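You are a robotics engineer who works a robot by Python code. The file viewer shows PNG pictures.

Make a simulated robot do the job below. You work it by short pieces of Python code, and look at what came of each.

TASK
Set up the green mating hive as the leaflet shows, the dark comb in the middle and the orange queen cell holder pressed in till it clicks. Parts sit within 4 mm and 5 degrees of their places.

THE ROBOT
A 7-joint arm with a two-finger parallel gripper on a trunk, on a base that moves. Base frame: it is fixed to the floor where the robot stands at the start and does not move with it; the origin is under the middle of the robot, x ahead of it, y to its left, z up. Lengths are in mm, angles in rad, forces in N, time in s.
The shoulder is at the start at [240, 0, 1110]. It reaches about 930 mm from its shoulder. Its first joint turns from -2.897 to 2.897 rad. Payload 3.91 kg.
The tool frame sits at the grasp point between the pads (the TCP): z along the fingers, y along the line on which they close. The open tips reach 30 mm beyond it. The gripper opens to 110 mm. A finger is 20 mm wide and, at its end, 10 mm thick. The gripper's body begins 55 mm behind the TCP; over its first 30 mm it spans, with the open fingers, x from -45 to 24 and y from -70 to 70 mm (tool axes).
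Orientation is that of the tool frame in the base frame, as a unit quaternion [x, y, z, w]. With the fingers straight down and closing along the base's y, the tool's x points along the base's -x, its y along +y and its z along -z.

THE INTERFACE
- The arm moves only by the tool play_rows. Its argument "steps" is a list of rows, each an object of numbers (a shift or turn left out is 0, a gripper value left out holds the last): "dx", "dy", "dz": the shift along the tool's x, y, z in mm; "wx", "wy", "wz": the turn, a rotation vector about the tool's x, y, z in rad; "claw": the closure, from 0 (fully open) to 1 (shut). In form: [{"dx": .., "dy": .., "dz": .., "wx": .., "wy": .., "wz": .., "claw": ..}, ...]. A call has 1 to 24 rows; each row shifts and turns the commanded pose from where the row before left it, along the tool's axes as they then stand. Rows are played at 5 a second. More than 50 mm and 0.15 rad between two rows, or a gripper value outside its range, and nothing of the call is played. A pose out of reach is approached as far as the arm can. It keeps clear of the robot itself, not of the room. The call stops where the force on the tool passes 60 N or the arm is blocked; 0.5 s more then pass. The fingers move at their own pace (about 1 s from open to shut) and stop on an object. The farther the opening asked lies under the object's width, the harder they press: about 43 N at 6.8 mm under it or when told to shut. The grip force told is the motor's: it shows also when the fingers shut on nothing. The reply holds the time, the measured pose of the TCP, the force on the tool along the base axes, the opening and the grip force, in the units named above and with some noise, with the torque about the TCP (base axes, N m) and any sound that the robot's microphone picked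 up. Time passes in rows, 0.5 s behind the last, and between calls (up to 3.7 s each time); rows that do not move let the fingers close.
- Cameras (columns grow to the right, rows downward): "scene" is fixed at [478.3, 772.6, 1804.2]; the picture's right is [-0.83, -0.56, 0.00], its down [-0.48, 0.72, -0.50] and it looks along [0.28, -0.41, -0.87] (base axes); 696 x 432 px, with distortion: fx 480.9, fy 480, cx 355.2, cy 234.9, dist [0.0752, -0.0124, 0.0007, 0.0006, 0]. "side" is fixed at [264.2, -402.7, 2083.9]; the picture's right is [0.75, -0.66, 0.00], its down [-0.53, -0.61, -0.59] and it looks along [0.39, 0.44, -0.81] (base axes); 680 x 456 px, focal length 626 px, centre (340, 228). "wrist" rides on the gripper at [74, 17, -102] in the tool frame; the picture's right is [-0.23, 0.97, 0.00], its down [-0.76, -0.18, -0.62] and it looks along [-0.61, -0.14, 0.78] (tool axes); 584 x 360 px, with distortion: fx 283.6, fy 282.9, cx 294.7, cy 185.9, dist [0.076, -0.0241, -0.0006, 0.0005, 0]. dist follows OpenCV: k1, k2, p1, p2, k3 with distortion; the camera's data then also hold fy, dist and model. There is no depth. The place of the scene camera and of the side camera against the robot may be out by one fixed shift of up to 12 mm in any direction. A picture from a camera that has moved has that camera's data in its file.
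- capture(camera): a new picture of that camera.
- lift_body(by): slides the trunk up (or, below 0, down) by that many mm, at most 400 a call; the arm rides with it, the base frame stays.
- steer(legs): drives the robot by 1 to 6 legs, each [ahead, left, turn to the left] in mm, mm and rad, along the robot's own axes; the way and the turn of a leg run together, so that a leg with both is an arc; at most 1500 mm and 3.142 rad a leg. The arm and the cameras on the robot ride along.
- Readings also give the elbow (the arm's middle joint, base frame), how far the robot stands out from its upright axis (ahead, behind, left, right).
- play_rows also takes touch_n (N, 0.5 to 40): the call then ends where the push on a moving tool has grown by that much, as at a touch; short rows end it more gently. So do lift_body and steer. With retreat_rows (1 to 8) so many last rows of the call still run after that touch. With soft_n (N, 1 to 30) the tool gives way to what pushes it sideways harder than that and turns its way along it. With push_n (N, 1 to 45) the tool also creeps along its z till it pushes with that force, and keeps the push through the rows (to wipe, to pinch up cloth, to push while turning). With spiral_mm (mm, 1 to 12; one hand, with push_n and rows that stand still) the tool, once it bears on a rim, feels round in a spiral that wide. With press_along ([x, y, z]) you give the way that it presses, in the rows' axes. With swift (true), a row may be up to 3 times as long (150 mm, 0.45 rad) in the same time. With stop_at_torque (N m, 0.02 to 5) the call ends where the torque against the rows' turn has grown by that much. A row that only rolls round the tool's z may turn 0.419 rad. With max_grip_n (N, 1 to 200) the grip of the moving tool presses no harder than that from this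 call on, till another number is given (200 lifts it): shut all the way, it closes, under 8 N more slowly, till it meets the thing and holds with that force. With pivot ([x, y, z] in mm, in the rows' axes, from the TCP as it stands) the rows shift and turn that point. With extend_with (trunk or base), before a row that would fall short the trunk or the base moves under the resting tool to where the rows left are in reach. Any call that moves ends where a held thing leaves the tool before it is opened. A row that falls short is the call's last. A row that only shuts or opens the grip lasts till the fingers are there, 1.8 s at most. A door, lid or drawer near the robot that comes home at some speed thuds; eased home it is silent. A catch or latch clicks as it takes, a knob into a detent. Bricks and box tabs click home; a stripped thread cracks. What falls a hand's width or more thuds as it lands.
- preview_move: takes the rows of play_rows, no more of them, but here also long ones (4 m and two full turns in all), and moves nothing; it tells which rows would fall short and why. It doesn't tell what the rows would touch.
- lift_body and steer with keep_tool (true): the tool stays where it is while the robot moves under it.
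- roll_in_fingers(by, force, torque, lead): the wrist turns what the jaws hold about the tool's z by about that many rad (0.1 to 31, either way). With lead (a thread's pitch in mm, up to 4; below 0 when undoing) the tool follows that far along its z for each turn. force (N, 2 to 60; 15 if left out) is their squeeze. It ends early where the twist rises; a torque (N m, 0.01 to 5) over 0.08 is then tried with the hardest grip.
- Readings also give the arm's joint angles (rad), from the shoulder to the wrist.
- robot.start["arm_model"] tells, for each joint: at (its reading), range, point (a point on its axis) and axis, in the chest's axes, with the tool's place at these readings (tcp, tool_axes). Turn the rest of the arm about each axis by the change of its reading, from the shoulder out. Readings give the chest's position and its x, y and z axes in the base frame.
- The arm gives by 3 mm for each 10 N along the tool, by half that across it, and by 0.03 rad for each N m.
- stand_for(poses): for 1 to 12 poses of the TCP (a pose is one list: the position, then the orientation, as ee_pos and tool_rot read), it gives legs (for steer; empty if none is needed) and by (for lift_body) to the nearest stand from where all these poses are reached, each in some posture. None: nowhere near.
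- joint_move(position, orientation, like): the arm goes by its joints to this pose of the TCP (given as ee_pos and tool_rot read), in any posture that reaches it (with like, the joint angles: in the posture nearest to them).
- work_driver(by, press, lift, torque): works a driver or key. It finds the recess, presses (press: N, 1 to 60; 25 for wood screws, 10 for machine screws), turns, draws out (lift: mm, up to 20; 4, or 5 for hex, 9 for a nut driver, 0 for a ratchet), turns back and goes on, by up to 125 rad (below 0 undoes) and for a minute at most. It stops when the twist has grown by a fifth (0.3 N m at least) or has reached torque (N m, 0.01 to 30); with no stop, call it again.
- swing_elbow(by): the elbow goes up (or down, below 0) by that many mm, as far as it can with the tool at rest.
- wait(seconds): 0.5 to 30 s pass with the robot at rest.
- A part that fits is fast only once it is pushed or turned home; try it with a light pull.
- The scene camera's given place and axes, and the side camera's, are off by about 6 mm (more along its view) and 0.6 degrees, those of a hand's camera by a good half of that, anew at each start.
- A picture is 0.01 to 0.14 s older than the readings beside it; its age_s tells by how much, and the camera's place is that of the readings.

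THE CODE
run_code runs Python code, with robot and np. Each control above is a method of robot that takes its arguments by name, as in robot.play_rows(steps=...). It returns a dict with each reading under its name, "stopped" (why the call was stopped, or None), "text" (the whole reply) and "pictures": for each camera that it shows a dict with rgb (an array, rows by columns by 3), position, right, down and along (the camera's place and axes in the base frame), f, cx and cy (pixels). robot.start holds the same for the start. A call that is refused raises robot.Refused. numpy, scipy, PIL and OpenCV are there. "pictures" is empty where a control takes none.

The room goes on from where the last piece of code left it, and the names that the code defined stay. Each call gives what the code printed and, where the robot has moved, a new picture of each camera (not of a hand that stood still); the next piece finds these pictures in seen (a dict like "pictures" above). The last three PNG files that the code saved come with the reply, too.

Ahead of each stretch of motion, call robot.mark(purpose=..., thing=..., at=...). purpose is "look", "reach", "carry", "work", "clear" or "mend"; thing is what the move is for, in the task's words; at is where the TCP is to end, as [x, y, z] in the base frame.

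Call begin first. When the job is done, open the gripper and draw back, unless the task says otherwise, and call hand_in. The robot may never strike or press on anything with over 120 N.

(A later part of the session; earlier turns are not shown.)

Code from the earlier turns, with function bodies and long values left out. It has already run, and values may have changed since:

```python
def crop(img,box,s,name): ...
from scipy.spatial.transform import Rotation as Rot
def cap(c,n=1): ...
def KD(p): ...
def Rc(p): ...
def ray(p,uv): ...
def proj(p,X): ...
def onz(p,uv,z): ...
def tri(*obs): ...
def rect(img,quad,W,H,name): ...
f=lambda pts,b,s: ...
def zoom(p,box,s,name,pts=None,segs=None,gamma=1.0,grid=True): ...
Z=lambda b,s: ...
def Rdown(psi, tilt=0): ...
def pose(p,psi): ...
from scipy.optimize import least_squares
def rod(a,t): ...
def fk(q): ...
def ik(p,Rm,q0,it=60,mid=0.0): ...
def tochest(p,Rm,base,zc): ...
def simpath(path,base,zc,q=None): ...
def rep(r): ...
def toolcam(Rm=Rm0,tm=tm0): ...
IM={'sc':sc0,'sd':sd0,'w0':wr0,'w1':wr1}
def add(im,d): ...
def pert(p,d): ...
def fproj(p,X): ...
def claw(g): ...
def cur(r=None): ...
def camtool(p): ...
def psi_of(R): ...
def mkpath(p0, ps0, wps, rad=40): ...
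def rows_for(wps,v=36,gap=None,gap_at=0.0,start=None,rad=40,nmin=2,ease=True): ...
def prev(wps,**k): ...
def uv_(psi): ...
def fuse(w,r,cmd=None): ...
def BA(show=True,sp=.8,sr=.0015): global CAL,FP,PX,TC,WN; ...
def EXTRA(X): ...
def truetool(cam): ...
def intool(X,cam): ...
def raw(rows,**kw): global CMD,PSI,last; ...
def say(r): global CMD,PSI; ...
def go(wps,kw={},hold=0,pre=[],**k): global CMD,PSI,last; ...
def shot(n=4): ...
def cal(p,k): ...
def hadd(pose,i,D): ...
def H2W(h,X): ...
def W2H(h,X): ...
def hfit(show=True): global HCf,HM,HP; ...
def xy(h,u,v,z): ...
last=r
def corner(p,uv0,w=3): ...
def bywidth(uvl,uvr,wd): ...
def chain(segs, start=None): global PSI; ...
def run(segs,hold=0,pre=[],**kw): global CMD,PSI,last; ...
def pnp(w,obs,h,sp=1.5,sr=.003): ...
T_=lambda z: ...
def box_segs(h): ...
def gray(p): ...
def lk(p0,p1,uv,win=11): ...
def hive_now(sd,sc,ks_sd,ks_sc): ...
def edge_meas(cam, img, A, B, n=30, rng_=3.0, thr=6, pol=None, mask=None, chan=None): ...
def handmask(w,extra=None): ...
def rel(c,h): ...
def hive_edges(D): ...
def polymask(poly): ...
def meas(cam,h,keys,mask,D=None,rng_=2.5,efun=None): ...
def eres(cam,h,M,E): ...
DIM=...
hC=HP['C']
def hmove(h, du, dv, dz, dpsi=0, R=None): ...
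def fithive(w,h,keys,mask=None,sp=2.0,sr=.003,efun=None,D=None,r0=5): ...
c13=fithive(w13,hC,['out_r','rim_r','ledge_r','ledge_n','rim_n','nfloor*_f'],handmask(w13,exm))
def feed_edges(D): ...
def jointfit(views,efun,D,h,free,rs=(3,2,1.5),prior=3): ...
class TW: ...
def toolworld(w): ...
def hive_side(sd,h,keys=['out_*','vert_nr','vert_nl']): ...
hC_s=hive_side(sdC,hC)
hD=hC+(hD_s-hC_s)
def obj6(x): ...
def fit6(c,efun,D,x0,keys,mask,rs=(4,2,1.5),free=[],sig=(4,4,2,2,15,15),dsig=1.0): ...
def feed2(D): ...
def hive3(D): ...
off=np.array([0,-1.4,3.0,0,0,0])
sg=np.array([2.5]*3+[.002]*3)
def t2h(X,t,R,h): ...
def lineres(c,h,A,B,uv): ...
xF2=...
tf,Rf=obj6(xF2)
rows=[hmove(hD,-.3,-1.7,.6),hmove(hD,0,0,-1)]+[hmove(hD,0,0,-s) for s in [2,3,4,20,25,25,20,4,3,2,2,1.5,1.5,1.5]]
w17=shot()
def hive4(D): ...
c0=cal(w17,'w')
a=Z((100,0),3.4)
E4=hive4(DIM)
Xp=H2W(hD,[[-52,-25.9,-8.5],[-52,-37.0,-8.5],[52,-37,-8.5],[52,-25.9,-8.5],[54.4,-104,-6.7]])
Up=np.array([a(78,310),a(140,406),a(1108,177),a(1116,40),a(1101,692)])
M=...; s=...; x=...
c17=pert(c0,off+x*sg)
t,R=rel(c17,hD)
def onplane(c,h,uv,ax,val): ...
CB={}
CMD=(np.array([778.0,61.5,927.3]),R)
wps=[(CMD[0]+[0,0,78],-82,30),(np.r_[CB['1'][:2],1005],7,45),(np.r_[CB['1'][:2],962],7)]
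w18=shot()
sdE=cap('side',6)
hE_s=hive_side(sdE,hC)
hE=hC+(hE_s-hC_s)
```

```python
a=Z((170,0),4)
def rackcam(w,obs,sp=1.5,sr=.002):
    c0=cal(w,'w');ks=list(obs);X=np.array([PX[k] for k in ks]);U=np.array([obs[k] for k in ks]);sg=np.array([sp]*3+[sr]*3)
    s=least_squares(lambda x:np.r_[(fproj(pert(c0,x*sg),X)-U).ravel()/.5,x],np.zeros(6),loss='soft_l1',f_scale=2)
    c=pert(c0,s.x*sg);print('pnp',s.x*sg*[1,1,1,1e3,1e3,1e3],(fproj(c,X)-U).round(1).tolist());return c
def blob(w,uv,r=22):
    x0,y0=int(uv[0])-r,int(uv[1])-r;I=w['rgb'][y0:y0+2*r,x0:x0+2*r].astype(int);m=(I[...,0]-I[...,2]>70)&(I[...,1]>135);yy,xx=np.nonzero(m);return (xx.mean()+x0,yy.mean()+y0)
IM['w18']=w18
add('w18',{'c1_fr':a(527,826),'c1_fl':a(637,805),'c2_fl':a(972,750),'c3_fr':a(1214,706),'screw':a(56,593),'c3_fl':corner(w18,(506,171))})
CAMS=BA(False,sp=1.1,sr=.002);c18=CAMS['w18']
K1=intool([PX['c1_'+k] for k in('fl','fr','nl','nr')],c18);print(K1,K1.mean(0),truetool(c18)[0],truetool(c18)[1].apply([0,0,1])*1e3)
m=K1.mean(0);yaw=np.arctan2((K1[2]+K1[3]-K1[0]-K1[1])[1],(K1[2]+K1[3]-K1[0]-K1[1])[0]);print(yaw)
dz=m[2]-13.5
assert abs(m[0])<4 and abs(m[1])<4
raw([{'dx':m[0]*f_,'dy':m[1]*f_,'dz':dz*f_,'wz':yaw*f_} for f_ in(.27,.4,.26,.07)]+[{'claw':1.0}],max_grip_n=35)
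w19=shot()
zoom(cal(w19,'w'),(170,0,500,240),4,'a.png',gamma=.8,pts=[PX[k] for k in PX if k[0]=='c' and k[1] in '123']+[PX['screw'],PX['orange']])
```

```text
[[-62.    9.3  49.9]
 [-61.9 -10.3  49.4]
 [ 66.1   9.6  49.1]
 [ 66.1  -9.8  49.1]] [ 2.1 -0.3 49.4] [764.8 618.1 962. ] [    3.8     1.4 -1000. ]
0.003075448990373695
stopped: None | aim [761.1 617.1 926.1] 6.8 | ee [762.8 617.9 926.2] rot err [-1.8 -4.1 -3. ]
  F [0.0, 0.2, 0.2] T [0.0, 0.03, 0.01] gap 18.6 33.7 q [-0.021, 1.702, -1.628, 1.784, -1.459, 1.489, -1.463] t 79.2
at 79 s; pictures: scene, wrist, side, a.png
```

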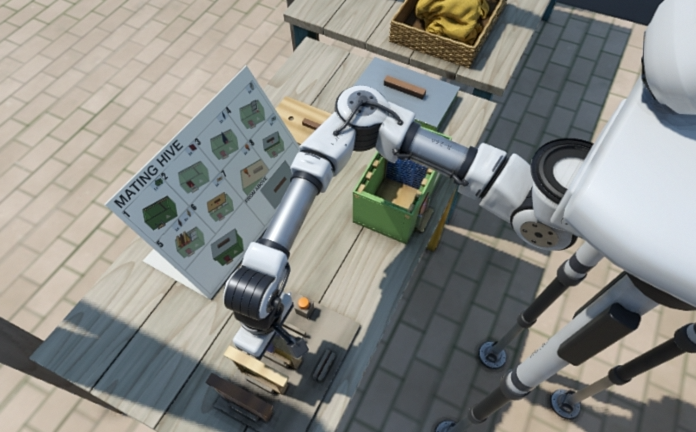

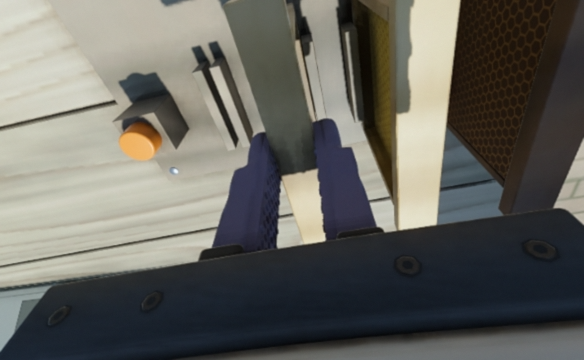

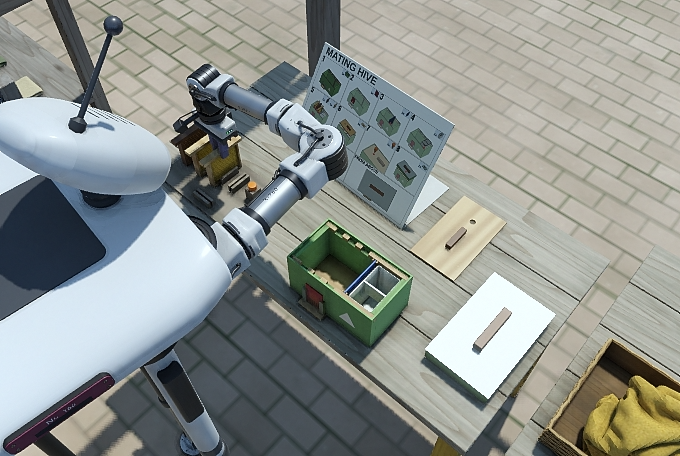

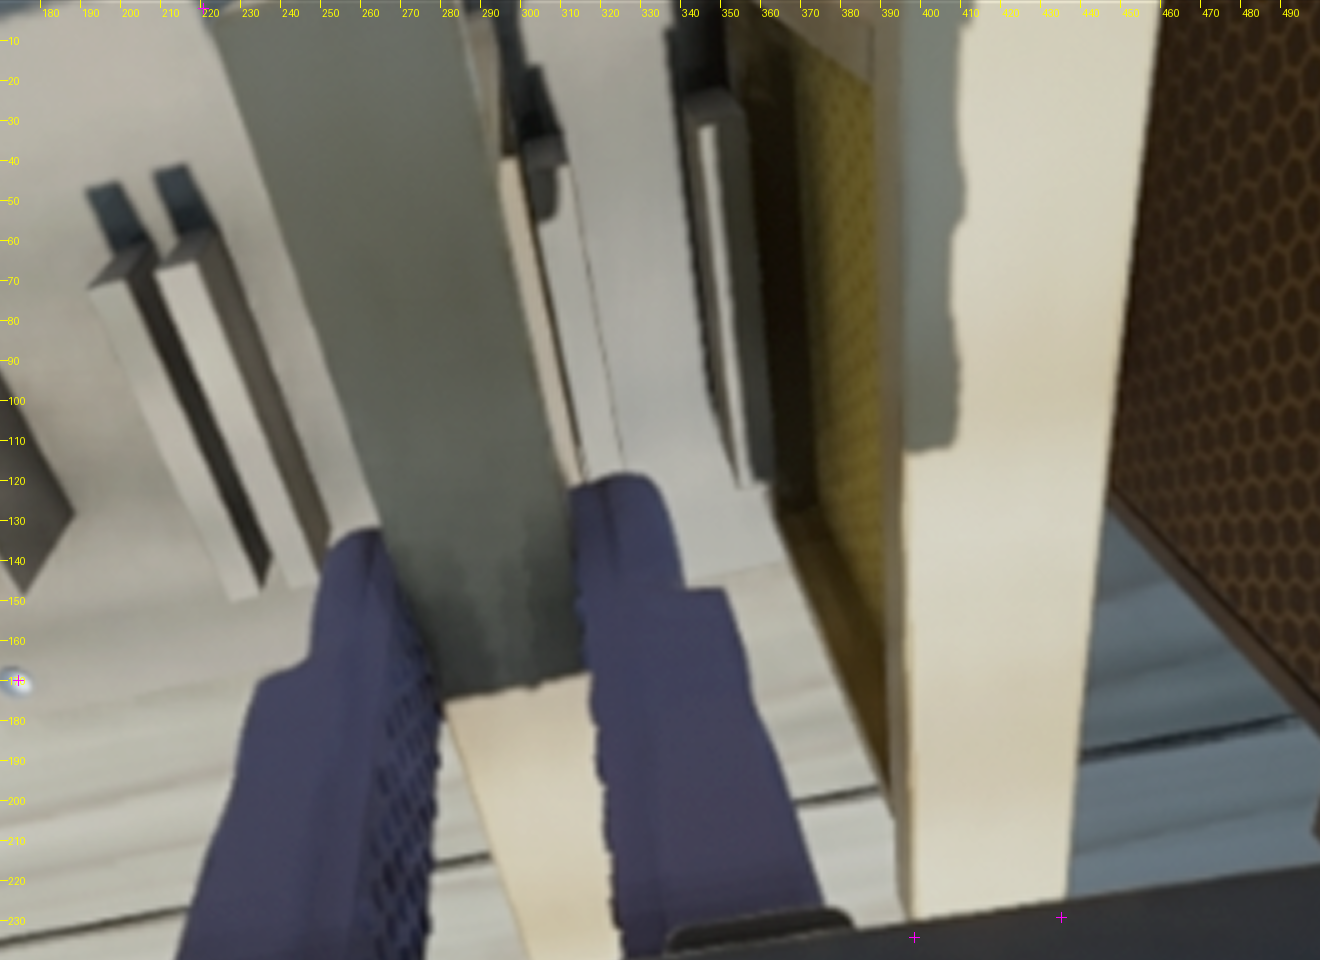

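```python
c19=rackcam(w19,{'screw':(174.2,170.8),'orange':blob(w19,(140,143)),'c3_fr':corner(w19,(510,214))})
K1=intool([PX['c1_'+k] for k in('fl','fr','nl','nr')],c19);print(K1.mean(0),truetool(c19)[1].inv().apply([0,0,-1])*1e3)
h1=np.r_[np.mean([PX['c1_'+k] for k in('fl','fr','nl','nr')],0),7.0];b=Z((0,20),5)
print('c1 far bottom',onplane(CAMS['w14'],h1,b(699,531),1,9.6),onplane(CAMS['w14'],h1,b(734,622),1,-9.6),'bar underside',onplane(CAMS['w14'],h1,b(516,839),1,9.6),onplane(CAMS['w14'],h1,b(582,948),1,-9.6))
h2=np.r_[np.mean([PX['c2_'+k] for k in('fl','fr','nl','nr')],0),7.0]
print('c2',onplane(CAMS['w14'],h2,b(557,222),1,9.6),onplane(CAMS['w14'],h2,b(608,335),1,-9.6),onplane(CAMS['w14'],h2,b(335,543),1,-9.6))
a2=Z((205,80),7);print('c1 near',onplane(CAMS['w2'],h1,a2(790,420),1,-9.6),onplane(CAMS['w2'],h1,a2(925,392),1,9.6))
m1=K1.mean(0)
CMD=(CMD[0]*.3+truetool(c19)[0]*.7,Rot.concatenate([CMD[1],truetool(c19)[1],cur()[1]]).mean());PSI=psi_of(CMD[1])
p0=CMD[0].copy()
wps=[(p0+[0,0,140],PSI,70),(xy(hE,m1[0],2,1070),hE[3],25),(xy(hE,m1[0],2,1046),hE[3])]
robot.mark(purpose='carry',thing='light comb',at=xy(hE,0,2,938).round(1).tolist())
go(wps,v=40)
w20=shot();sc20=cap('scene',6)
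combm=polymask([(218,0),(298,0),(318,125),(330,250),(270,250),(262,130)])
c20=fithive(w20,hE,['out_*','rim_*','ledge_l','ledge_r','ledge_f','notch[12]*_f','nfloor[12]_f','blk[12]_f'],handmask(w20,combm));t,R=rel(c20,hE)
E=hive_edges(DIM)
zoom(c20,(100,0,500,230),3.4,'a.png',gamma=.8,segs=[(H2W(hE,a_),H2W(hE,b_)) for k,(a_,b_) in E.items() if k[:3] in('out','not','rim')])
```

```text
pnp [ 0.   0.6  0.4 -0.5 -0.1 -8.5] [[0.0, -0.1], [0.1, -0.7], [-0.1, 0.7]]
[ 0.8 -0.3 13.9] [   4.3   -2.5 1000. ]
c1 far bottom [  49.8    9.6 -100.7] [  48.3   -9.6 -101. ] bar underside [64.   9.6 -9.6] [64.3 -9.6 -8.7]
c2 [ 53.3   9.6 -94.7] [  49.4   -9.6 -100.7] [ 50.1  -9.6 -26.2]
c1 near [ -47.1   -9.6 -104. ] [ -34.     9.6 -126.9]
18 rows stopped: None | aim [ 767.3  135.5 1046. ] 8.0 | ee [ 768.3  134.8 1045.1] rot err [-0.4  6.   3.3]
  F [-0.4, -0.1, -0.5] T [0.0, 0.0, 0.03] gap 18.6 33.3 q [1.436, 1.724, -1.208, 2.307, -1.204, 1.73, -2.358] t 83.2
fit 146 med 0.13 [-0.6 -1.7  2.8 -1.  -0.9  0.8] {'out_n': 1.5}
tool in hive [  1.8   1.1 114.5] yaw 0.31 tilt [-6.7  2.1]
at 83 s; pictures: scene, wrist, side, a.png
```

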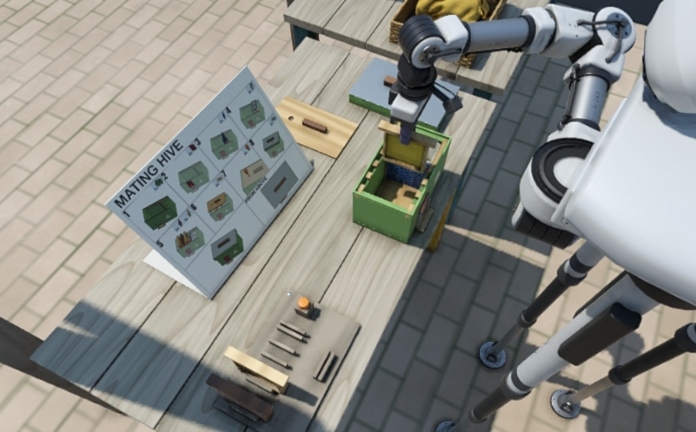

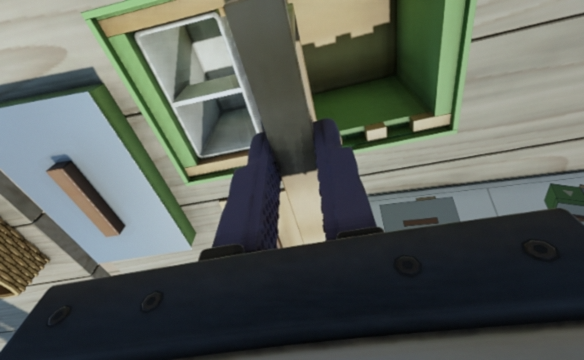

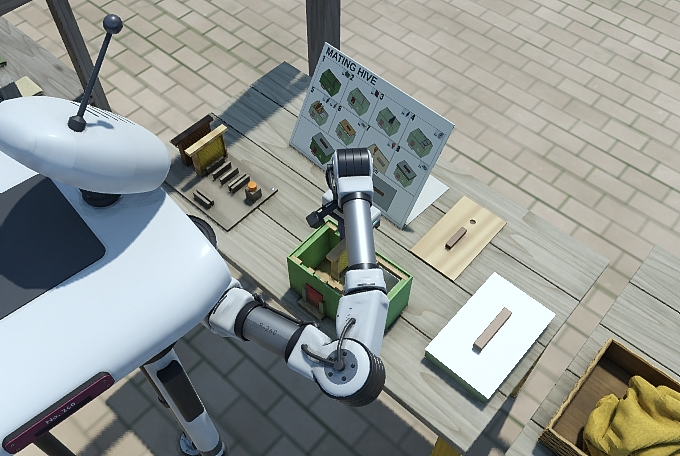

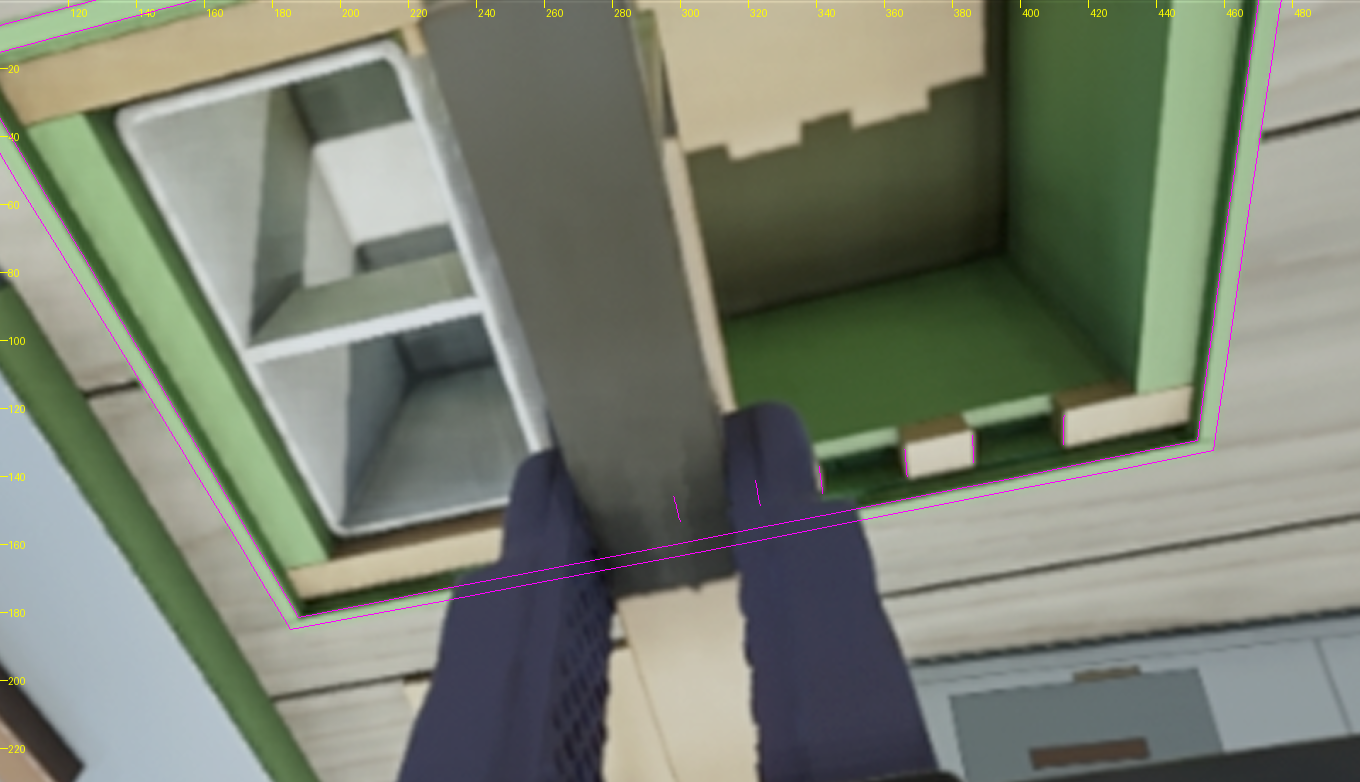

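```python
CMD=(t,R);PSI=psi_of(R)
def hp(h,u,v,z): return H2W(h,[u,v,z])
go([(hp(hE,m1[0],1.9,100),hE[3],5),(hp(hE,m1[0],1.9,27),hE[3])],v=18)
w21=shot()
c21=fithive(w21,hE,['out_n','rim_n','ledge_n','ledge_l','ledge_r','rim_l','out_l','rim_r','out_r','notch*_f','notch*_n','blk*_n','nfloor*_f','blk*_f'],handmask(w21,combm));t,R=rel(c21,hE)
zoom(c21,(100,0,500,260),3.4,'a.png',gamma=.8,segs=[(H2W(hE,a_),H2W(hE,b_)) for k,(a_,b_) in E.items() if k[:3] in('out','not','rim','led')])
```

```text
7 rows stopped: None | aim [767.4 135.4 954.7] 8.0 | ee [767.5 135.2 957.3] rot err [-3.7 -4.3 -2.8]
  F [0.1, 0.1, -0.1] T [0.03, 0.01, 0.03] gap 18.6 33.3 q [1.454, 1.644, -1.426, 2.391, -1.419, 1.614, -2.334] t 85.0
fit 135 med 0.12 [-0.1 -1.4  1.7 -2.4  0.6 -0.7] {'out_n': 1.2}
tool in hive [ 0.2  2.4 27.3] yaw -0.18 tilt [ 1.7 -3.2]
at 85 s; pictures: scene, wrist, side, a.png
```

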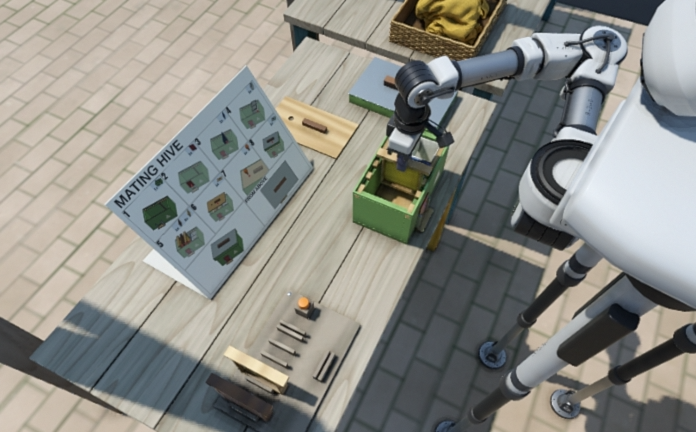

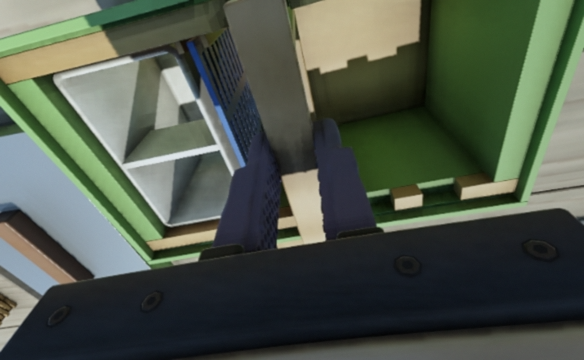

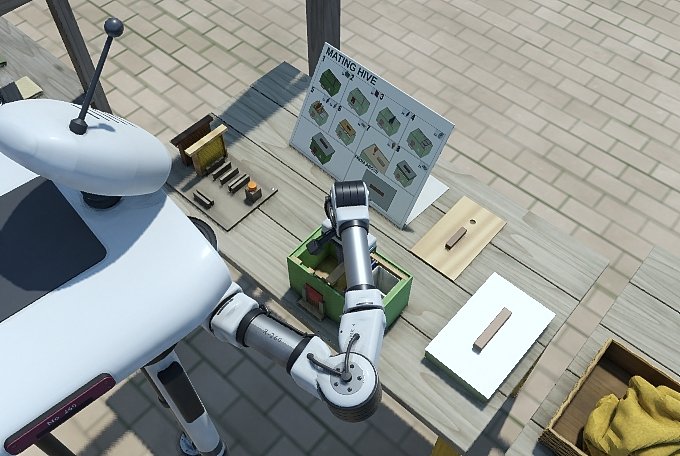

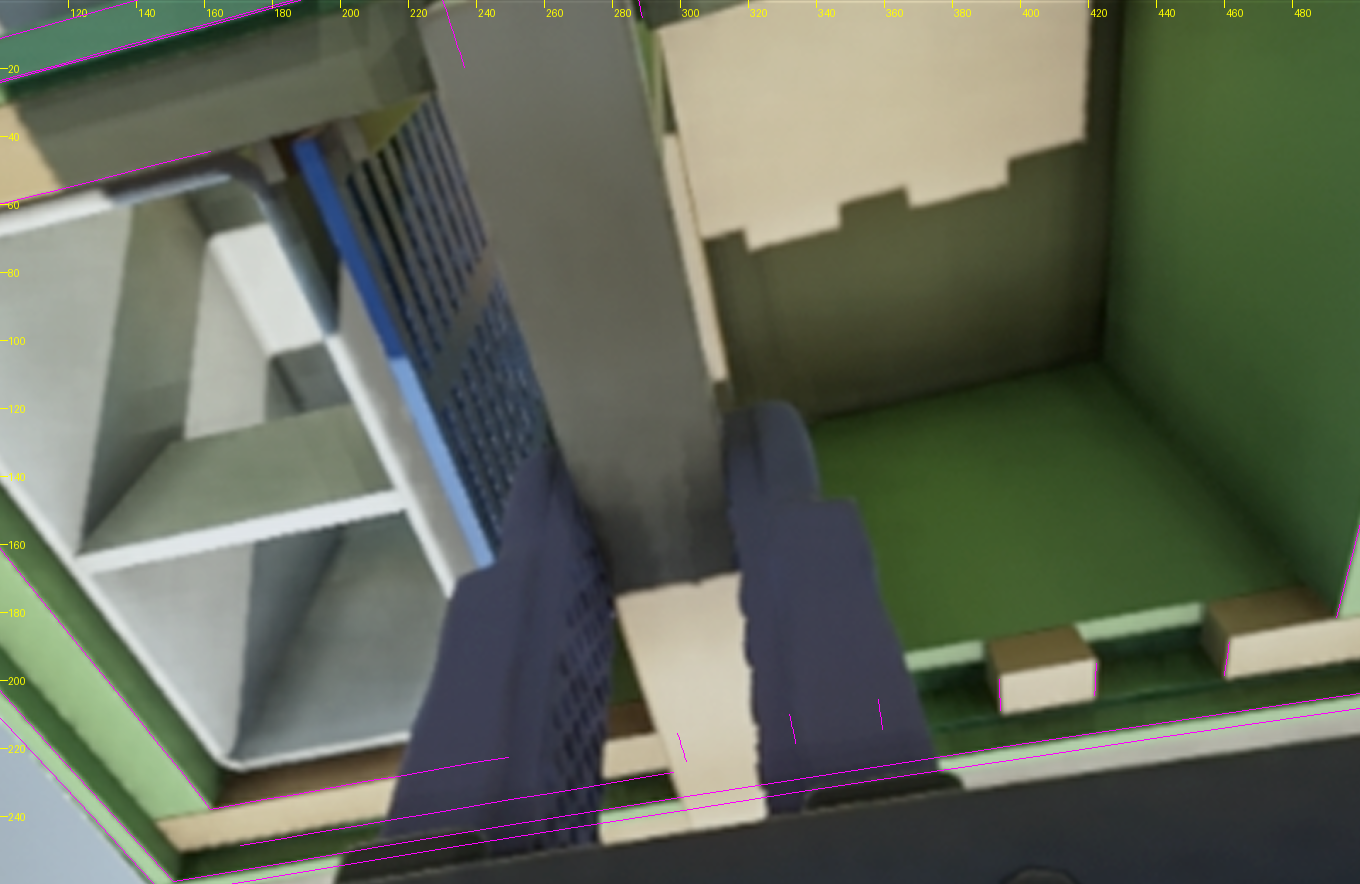

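```python
def bar_edges(D): return {'l':(np.array([-58,D['w'],0.]),np.array([-18,D['w'],0.])),'r':(np.array([-58,-D['w'],0.]),np.array([-15,-D['w'],0.])),'r2':(np.array([15,-D['w'],0.]),np.array([45,-D['w'],0.]))}
def barfit(w,z): 
    x,_=fit6(toolworld(w),bar_edges,{'w':9.6},[0,0,-z,0,0,0],['l','r'],None,rs=(3,1.5),free=['w'],sig=(.01,2,.3,1,.1,1));return x
xb=barfit(w21,13.9)
def seat(t,R,h,ub,vb,vt,yawb=0):
    global CMD,PSI
    p=W2H(h,t+R.apply([ub,vb,14]));du,dv=-p[0],vt-p[1];dy=-(psi_of(R)-h[3]+yawb);print('corr',round(du,1),round(dv,1),round(dy,2))
    CMD=(CMD[0],R);PSI=psi_of(R);z=W2H(h,t)[2]
    rest=z-6.5-3-6   # leave the last 6 mm for short rows
    rows=[hmove(h,du,dv,-3,dy)]+[hmove(h,0,0,-rest/4)]*4+[hmove(h,0,0,-1.5)]*6
    return raw(rows,touch_n=4)
seat(t,R,hE,m1[0],xb[1],1.93,xb[3])
w22=shot()
c22=fithive(w22,hE,['rim_n','ledge_n','ledge_l','ledge_r','rim_l','out_l','rim_r','out_r','notch*_f','notch*_n','blk*_n','nfloor*_f','blk*_f'],handmask(w22,combm));t,R=rel(c22,hE)
zoom(c22,(100,0,500,260),3.4,'a.png',gamma=.8)
```

```text
fit6 [-0.0, 0.2, -13.9, 0.72, -0.0, 0.02, 10.27] 13 {'l': 0.0, 'r': -0.0}
corr 0.5 -0.6 -0.54
stopped: stopped in row 6: the force on the tool changed by as much as was asked; the commanded pose now lies on the row's line, as far along as the tool got | aim [768.  134.8 930.9] 7.2 | ee [767.7 135.5 946.3] rot err [ 1.3 -4.   1.8]
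  F [-0.6, 0.0, 0.0] T [-0.03, -0.05, 0.02] gap 18.6 33.2 q [1.454, 1.632, -1.461, 2.393, -1.452, 1.599, -2.327] t 86.8
  > stopped in row 6: the force on the tool changed by as much as was asked; the commanded pose now lies on the row's line, as far along as the tool got
fit 108 med 0.11 [-0.  -2.1  2.7 -1.7  2.9 -0.5] {}
tool in hive [ 1.1  1.8 15. ] yaw -0.71 tilt [ 2.6 -3.9]
at 87 s; pictures: scene, wrist, side, a.png
```

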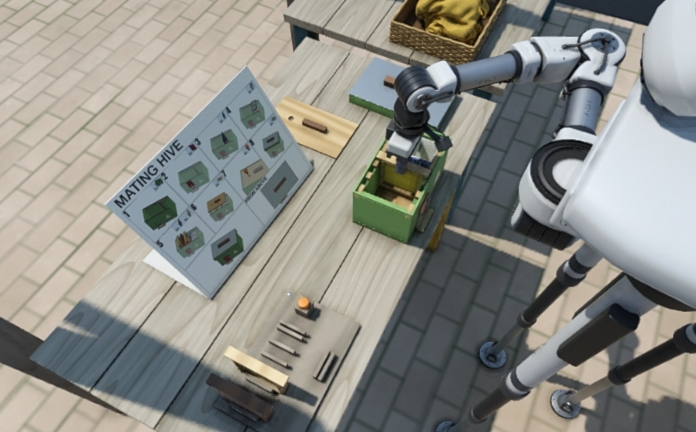

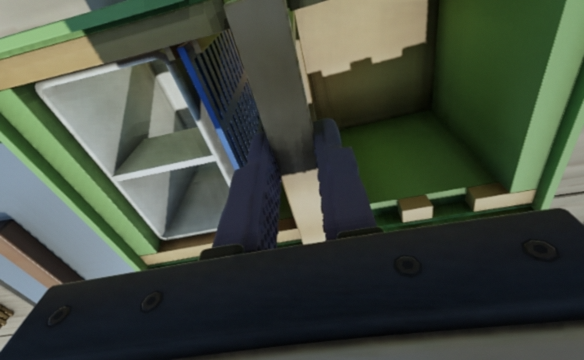

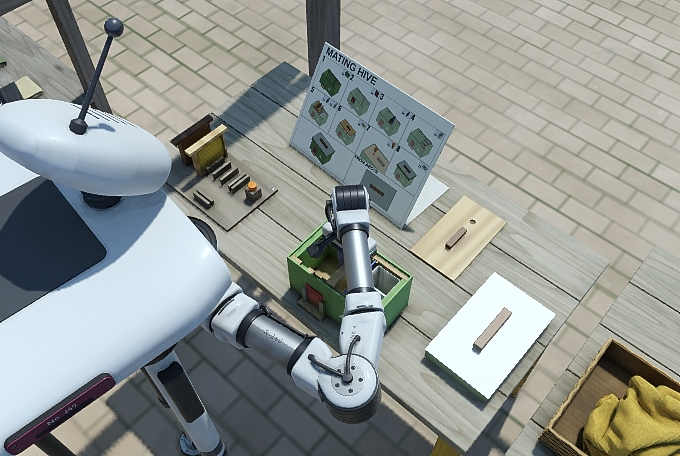

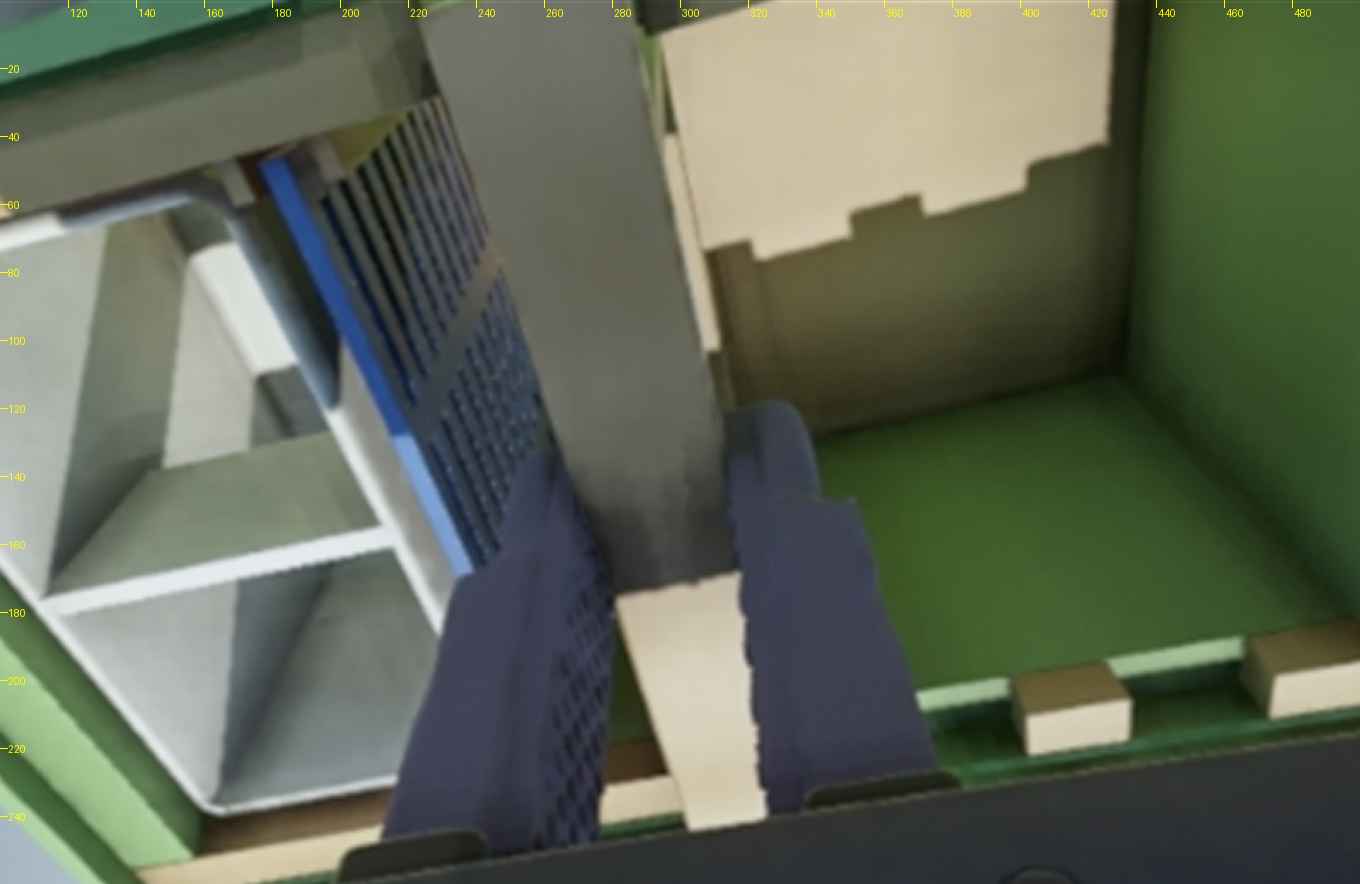

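```python
ct=toolworld(w22)
for A_,B_ in(([-60,-10,-13.9],[-14,-10,-13.9]),([18,-10,-13.9],[52,-10,-13.9]),([-60,10,-13.9],[-14,10,-13.9])):
    o=edge_meas(ct,ct['rgb'],A_,B_,8,4,4);print([onz(ct,q,-13.9)[:2].round(1).tolist() for x,q,n in o])
zoom(c22,(200,0,320,60),11,'a.png',gamma=.6,segs=[(H2W(hE,a_),H2W(hE,b_)) for k,(a_,b_) in E.items() if k[:6] in('notch0',)])
zoom(c22,(265,190,345,255),14,'b.png',gamma=.8,segs=[(H2W(hE,a_),H2W(hE,b_)) for k,(a_,b_) in E.items() if k[:6] in('notch0',)])
```

```text
[[-58.1, -10.3], [-52.1, -10.1], [-46.1, -10.0], [-34.0, -10.0], [-27.9, -10.1], [-21.9, -10.3], [-15.8, -10.2]]
[[19.4, -10.1], [23.9, -10.2], [28.3, -10.1], [32.8, -10.2], [37.3, -10.1], [41.7, -10.1], [46.1, -9.5], [50.5, -9.2]]
[[-58.1, 10.2], [-46.1, 10.0], [-40.0, 10.0], [-34.0, 10.0], [-27.9, 10.1], [-21.9, 10.4], [-15.8, 10.5]]
at 87 s; pictures: a.png, b.png
```

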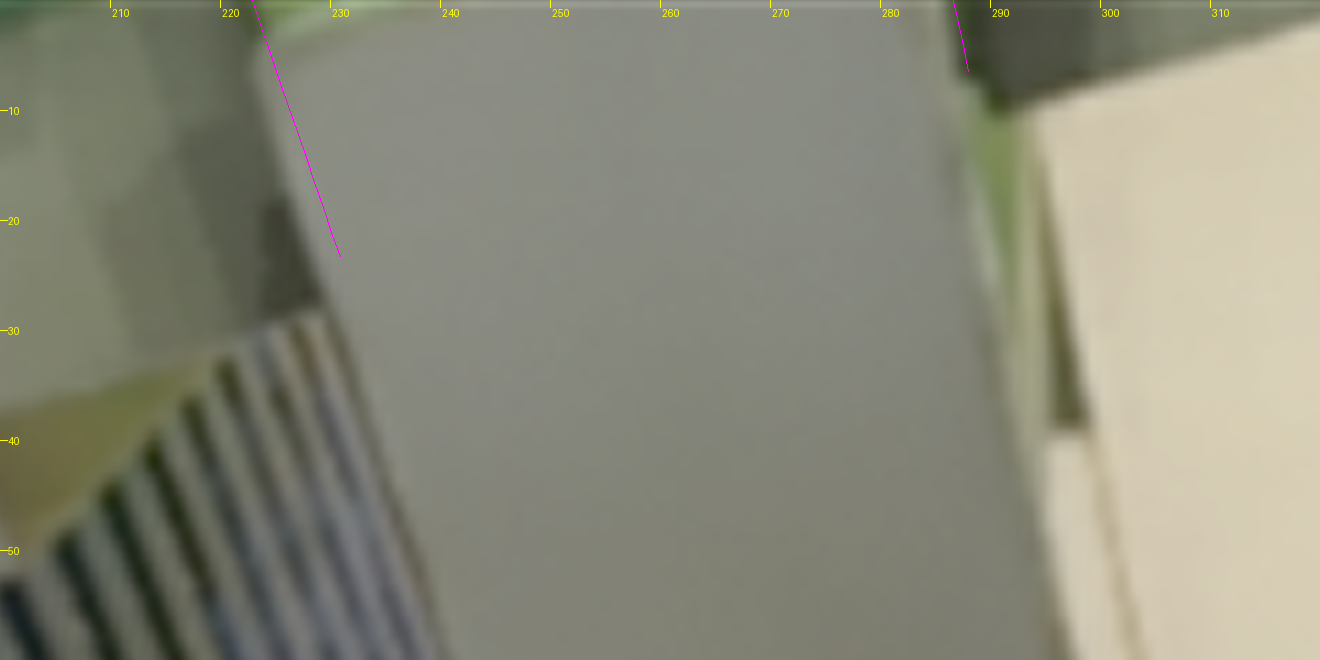

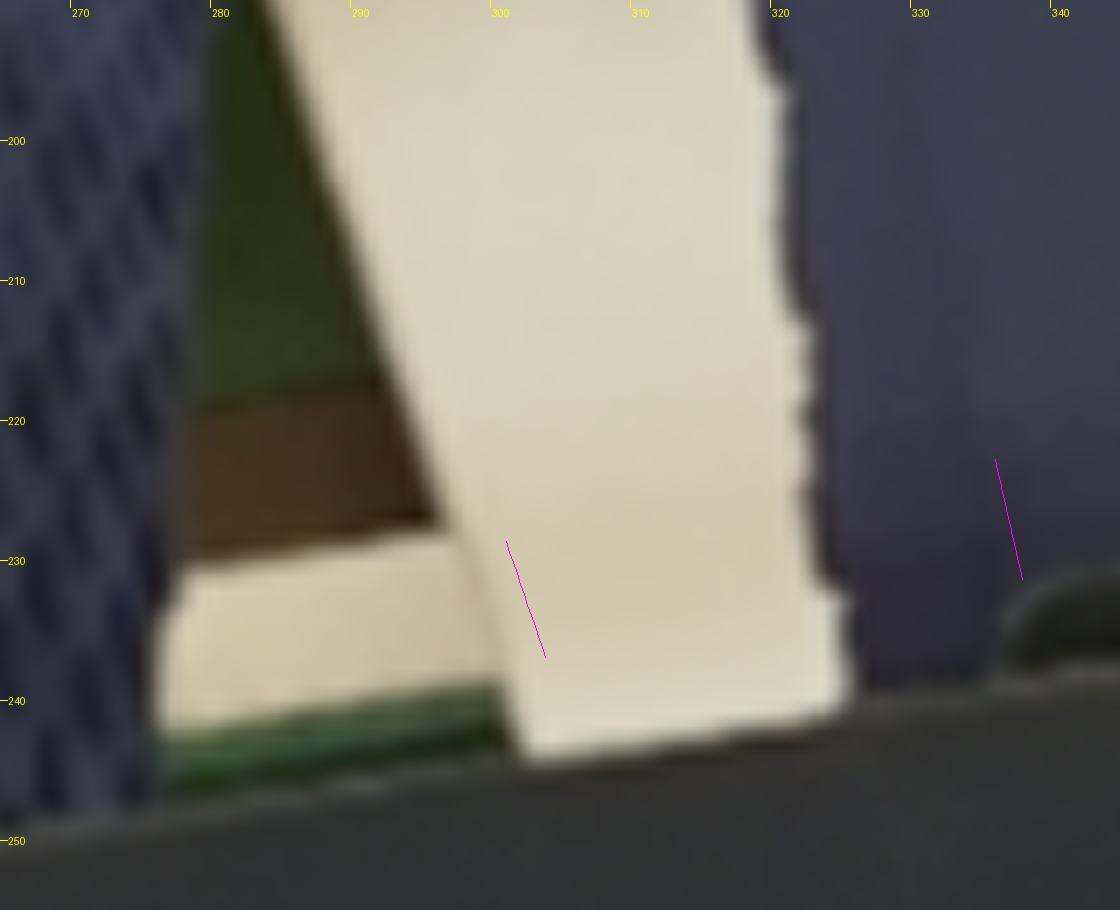

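```python
CMD=(CMD[0],R);PSI=psi_of(R)
raw([hmove(hE,-.2,.15,.8,.7),hmove(hE,0,0,-1)]+[hmove(hE,0,0,-2)]*3+[hmove(hE,0,0,-1.5)]*4,touch_n=4)
w22=shot()
c22=fithive(w22,hE,['rim_n','ledge_n','ledge_l','ledge_r','rim_l','out_l','rim_r','out_r','notch*_f','notch*_n','blk*_n','nfloor*_f','blk*_f'],handmask(w22,combm));t,R=rel(c22,hE)
```

```text
stopped: stopped in row 9: the force on the tool changed by as much as was asked; the commanded pose now lies on the row's line, as far along as the tool got | aim [767.5 135.6 934.1] 7.9 | ee [767.3 135.9 936.8] rot err [ 1.6  1.  -2.5]
  F [0.6, 0.6, 0.5] T [0.0, 0.02, 0.02] gap 18.6 33.4 q [1.452, 1.621, -1.489, 2.396, -1.478, 1.588, -2.334] t 89.3
  > stopped in row 9: the force on the tool changed by as much as was asked; the commanded pose now lies on the row's line, as far along as the tool got
fit 74 med 0.17 [-0.3 -2.1  3.4 -1.4  1.1 -1.5] {}
tool in hive [1.2 1.9 5.4] yaw -0.22 tilt [ 0.6 -1.3]
at 89 s; pictures: scene, wrist, side
```

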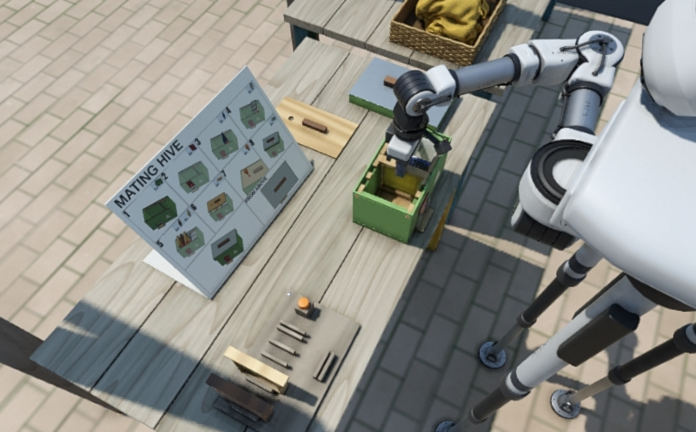

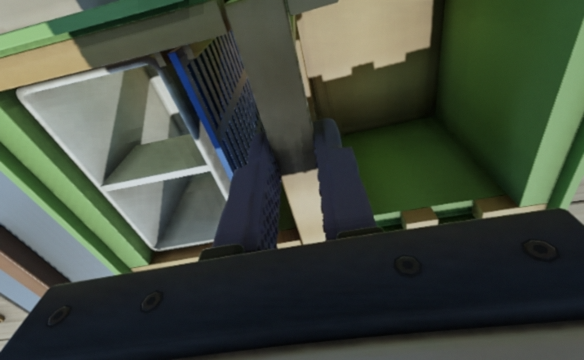

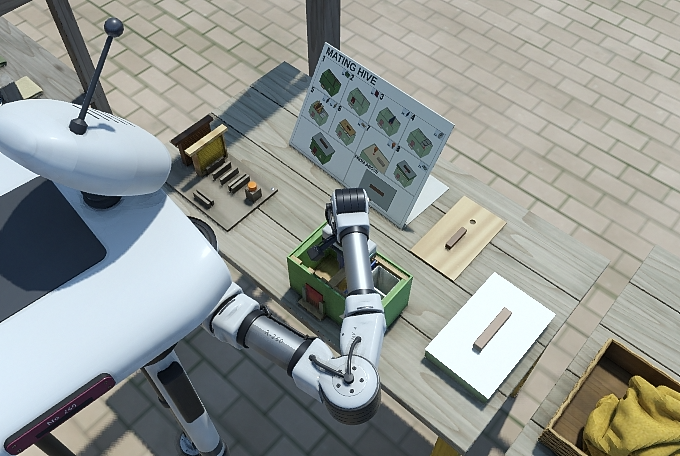

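```python
def rebase(R=None,p=None):
    global CMD,PSI
    pe,Re=cur();w=cap('wrist');pc,Rcm=camtool(w)
    Rs=[Re,Rcm]+([R] if R is not None else [])
    CMD=((pe+pc)/2 if p is None else p,Rot.concatenate(Rs).mean());PSI=psi_of(CMD[1])+360*round((PSI-psi_of(CMD[1]))/360)
def to_comb(n,name):
    robot.mark(purpose='clear',thing='comb',at=(CMD[0]+[0,0,60]).round(1).tolist())
    raw([{'claw':claw(26),'dz':-.3}])
    robot.mark(purpose='reach',thing=name,at=(CB[n]+[0,0,13]).round(1).tolist())
    go([(CMD[0]+[0,0,68],PSI,30),(np.r_[CB[n][:2],1000],7,45),(np.r_[CB[n][:2],962],7)],v=42,gap=34,gap_at=.4)
rebase(R)
to_comb('3','dark comb')
w23=shot();sdF=cap('side',6);hF_=hC+(hive_side(sdF,hC)-hC_s);print(hF_)
zoom(cal(w23,'w'),(60,0,390,240),4,'a.png',gamma=.7,pts=[PX[k] for k in PX if k[0]=='c' and k[1] in '23']+[PX['screw'],PX['orange']])
zoom(sdF,(275,205,425,355),6,'b.png',gamma=.7)
```

```text
stopped: None | aim [767.5 135.8 937.5] 7.8 | ee [767.3 135.9 936.8] rot err [-0.5 -0.4 -0.2]
  F [-0.4, -0.6, -0.1] T [-0.02, -0.03, 0.03] gap 25.7 0.0 q [1.452, 1.621, -1.489, 2.396, -1.48, 1.588, -2.334] t 90.2
18 rows stopped: None | aim [749.4 726.6 962. ] 7.0 | ee [747.1 727.  962.2] rot err [-1.8 -4.1  3.9]
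  F [0.0, 0.0, -0.2] T [-0.04, 0.03, -0.01] gap 33.6 0.1 q [-0.337, 1.794, -1.688, 1.424, -1.333, 1.492, -1.531] t 94.2
[766.9 133.1 927.7   8. ]
at 94 s; pictures: scene, wrist, side, a.png, b.png
```

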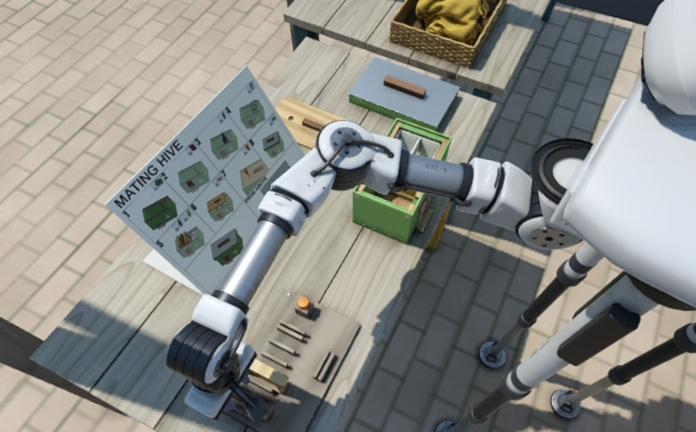

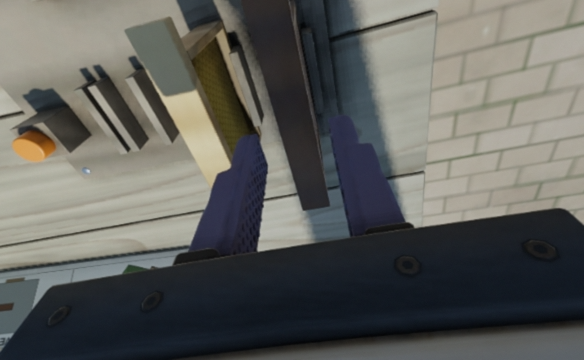

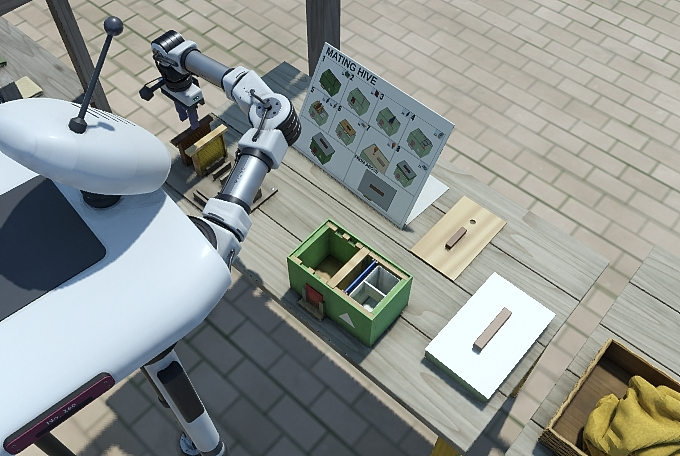

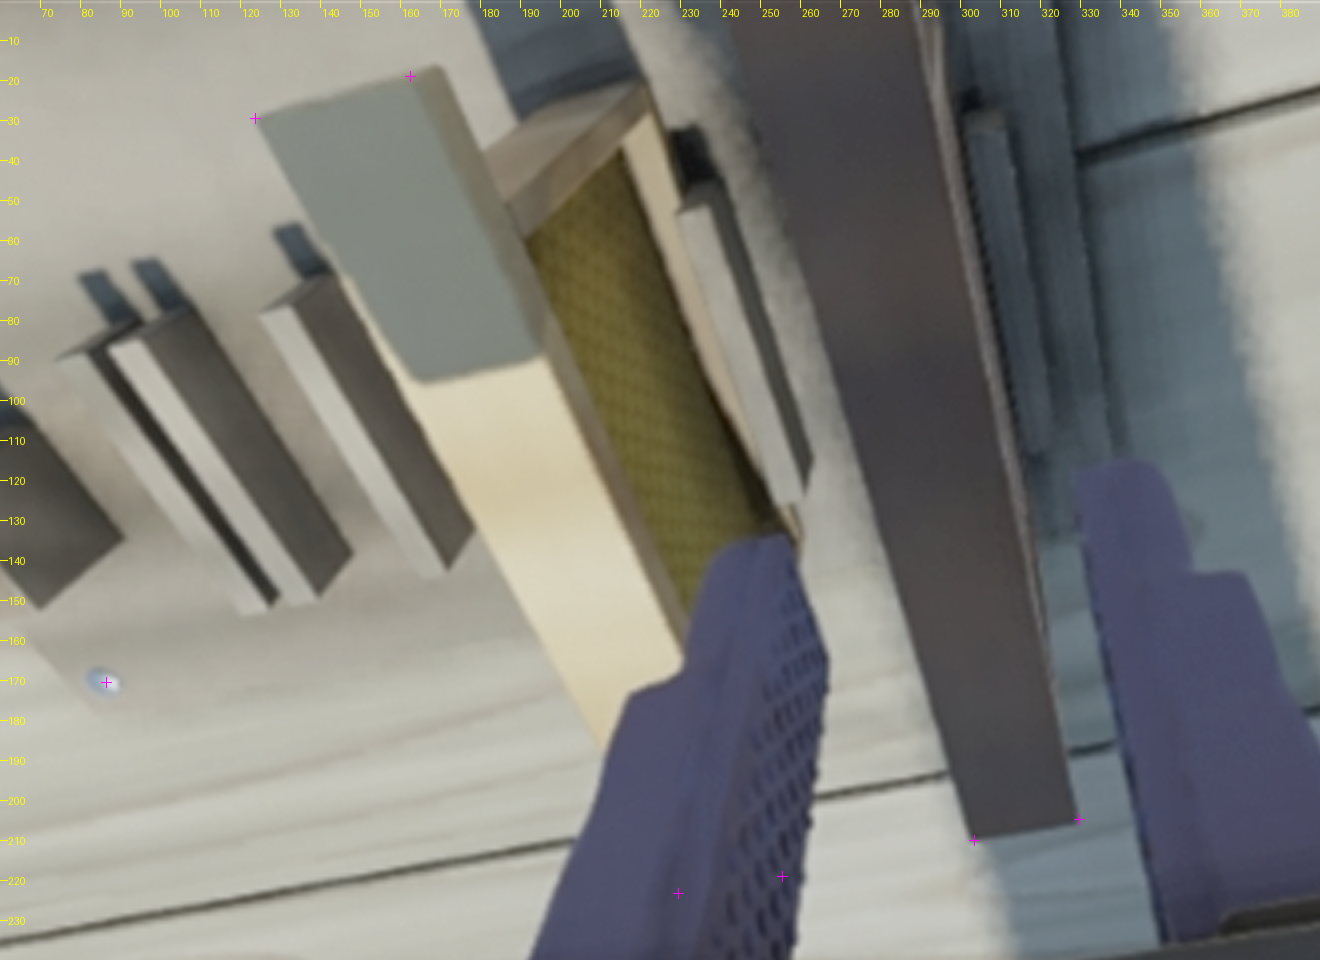

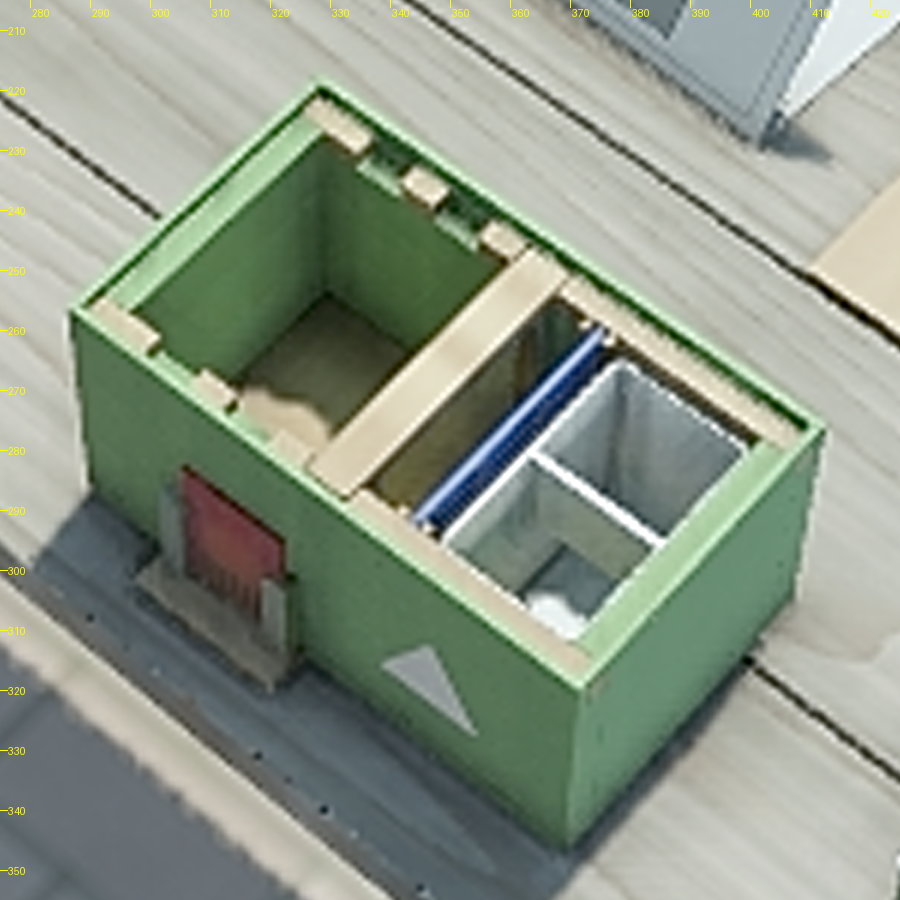

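```python
a=Z((60,0),4)
IM['w23']=w23
add('w23',{'c3_fr':a(972,840),'c3_fl':a(1079,821),'c2_nr':a(254,119),'c2_nl':a(413,74),'screw':a(104,681),'orange':blob(w23,(33,149))})
CAMS=BA(False,sp=1.1,sr=.002)
def grip_comb(n,c):
    K=intool([PX['c%s_'%n+k] for k in('fl','fr','nl','nr')],c);m=K.mean(0);yaw=np.arctan2((K[2]+K[3]-K[0]-K[1])[1],(K[2]+K[3]-K[0]-K[1])[0]);print(K,m,yaw)
    assert abs(m[0])<5 and abs(m[1])<4
    dz=m[2]-13.5
    raw([{'dx':m[0]*f_,'dy':m[1]*f_,'dz':dz*f_,'wz':yaw*f_} for f_ in(.27,.4,.26,.07)]+[{'claw':1.0}],max_grip_n=35)
grip_comb('3',CAMS['w23'])
w24=shot()
assert 17<last['finger_gap']<21
uvs=fproj(cal(w24,'w'),[PX[k] for k in('c2_nr','c2_nl','screw')]);print(uvs)
zoom(cal(w24,'w'),(0,0,380,240),3.5,'a.png',gamma=.7,pts=[PX[k] for k in PX if k[0]=='c' and k[1] in '23']+[PX['screw'],PX['orange']])
```

```text
[[-65.1   8.9  49.5]
 [-65.7 -10.1  49.6]
 [ 61.8   8.9  48.6]
 [ 61.5  -9.6  49.2]] [-1.9 -0.5 49.2] 0.0016667291646536204
stopped: None | aim [751.4 726.3 926.3] 6.9 | ee [749.9 727.1 925.1] rot err [ 0.2 -4.   5.6]
  F [-0.1, 0.6, -0.8] T [-0.01, 0.0, -0.02] gap 18.9 32.2 q [-0.337, 1.747, -1.726, 1.429, -1.375, 1.445, -1.529] t 96.2
[[ 71.1  41.5]
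 [122.4  27.4]
 [ 61.7 191. ]]
at 96 s; pictures: scene, wrist, side, a.png
```

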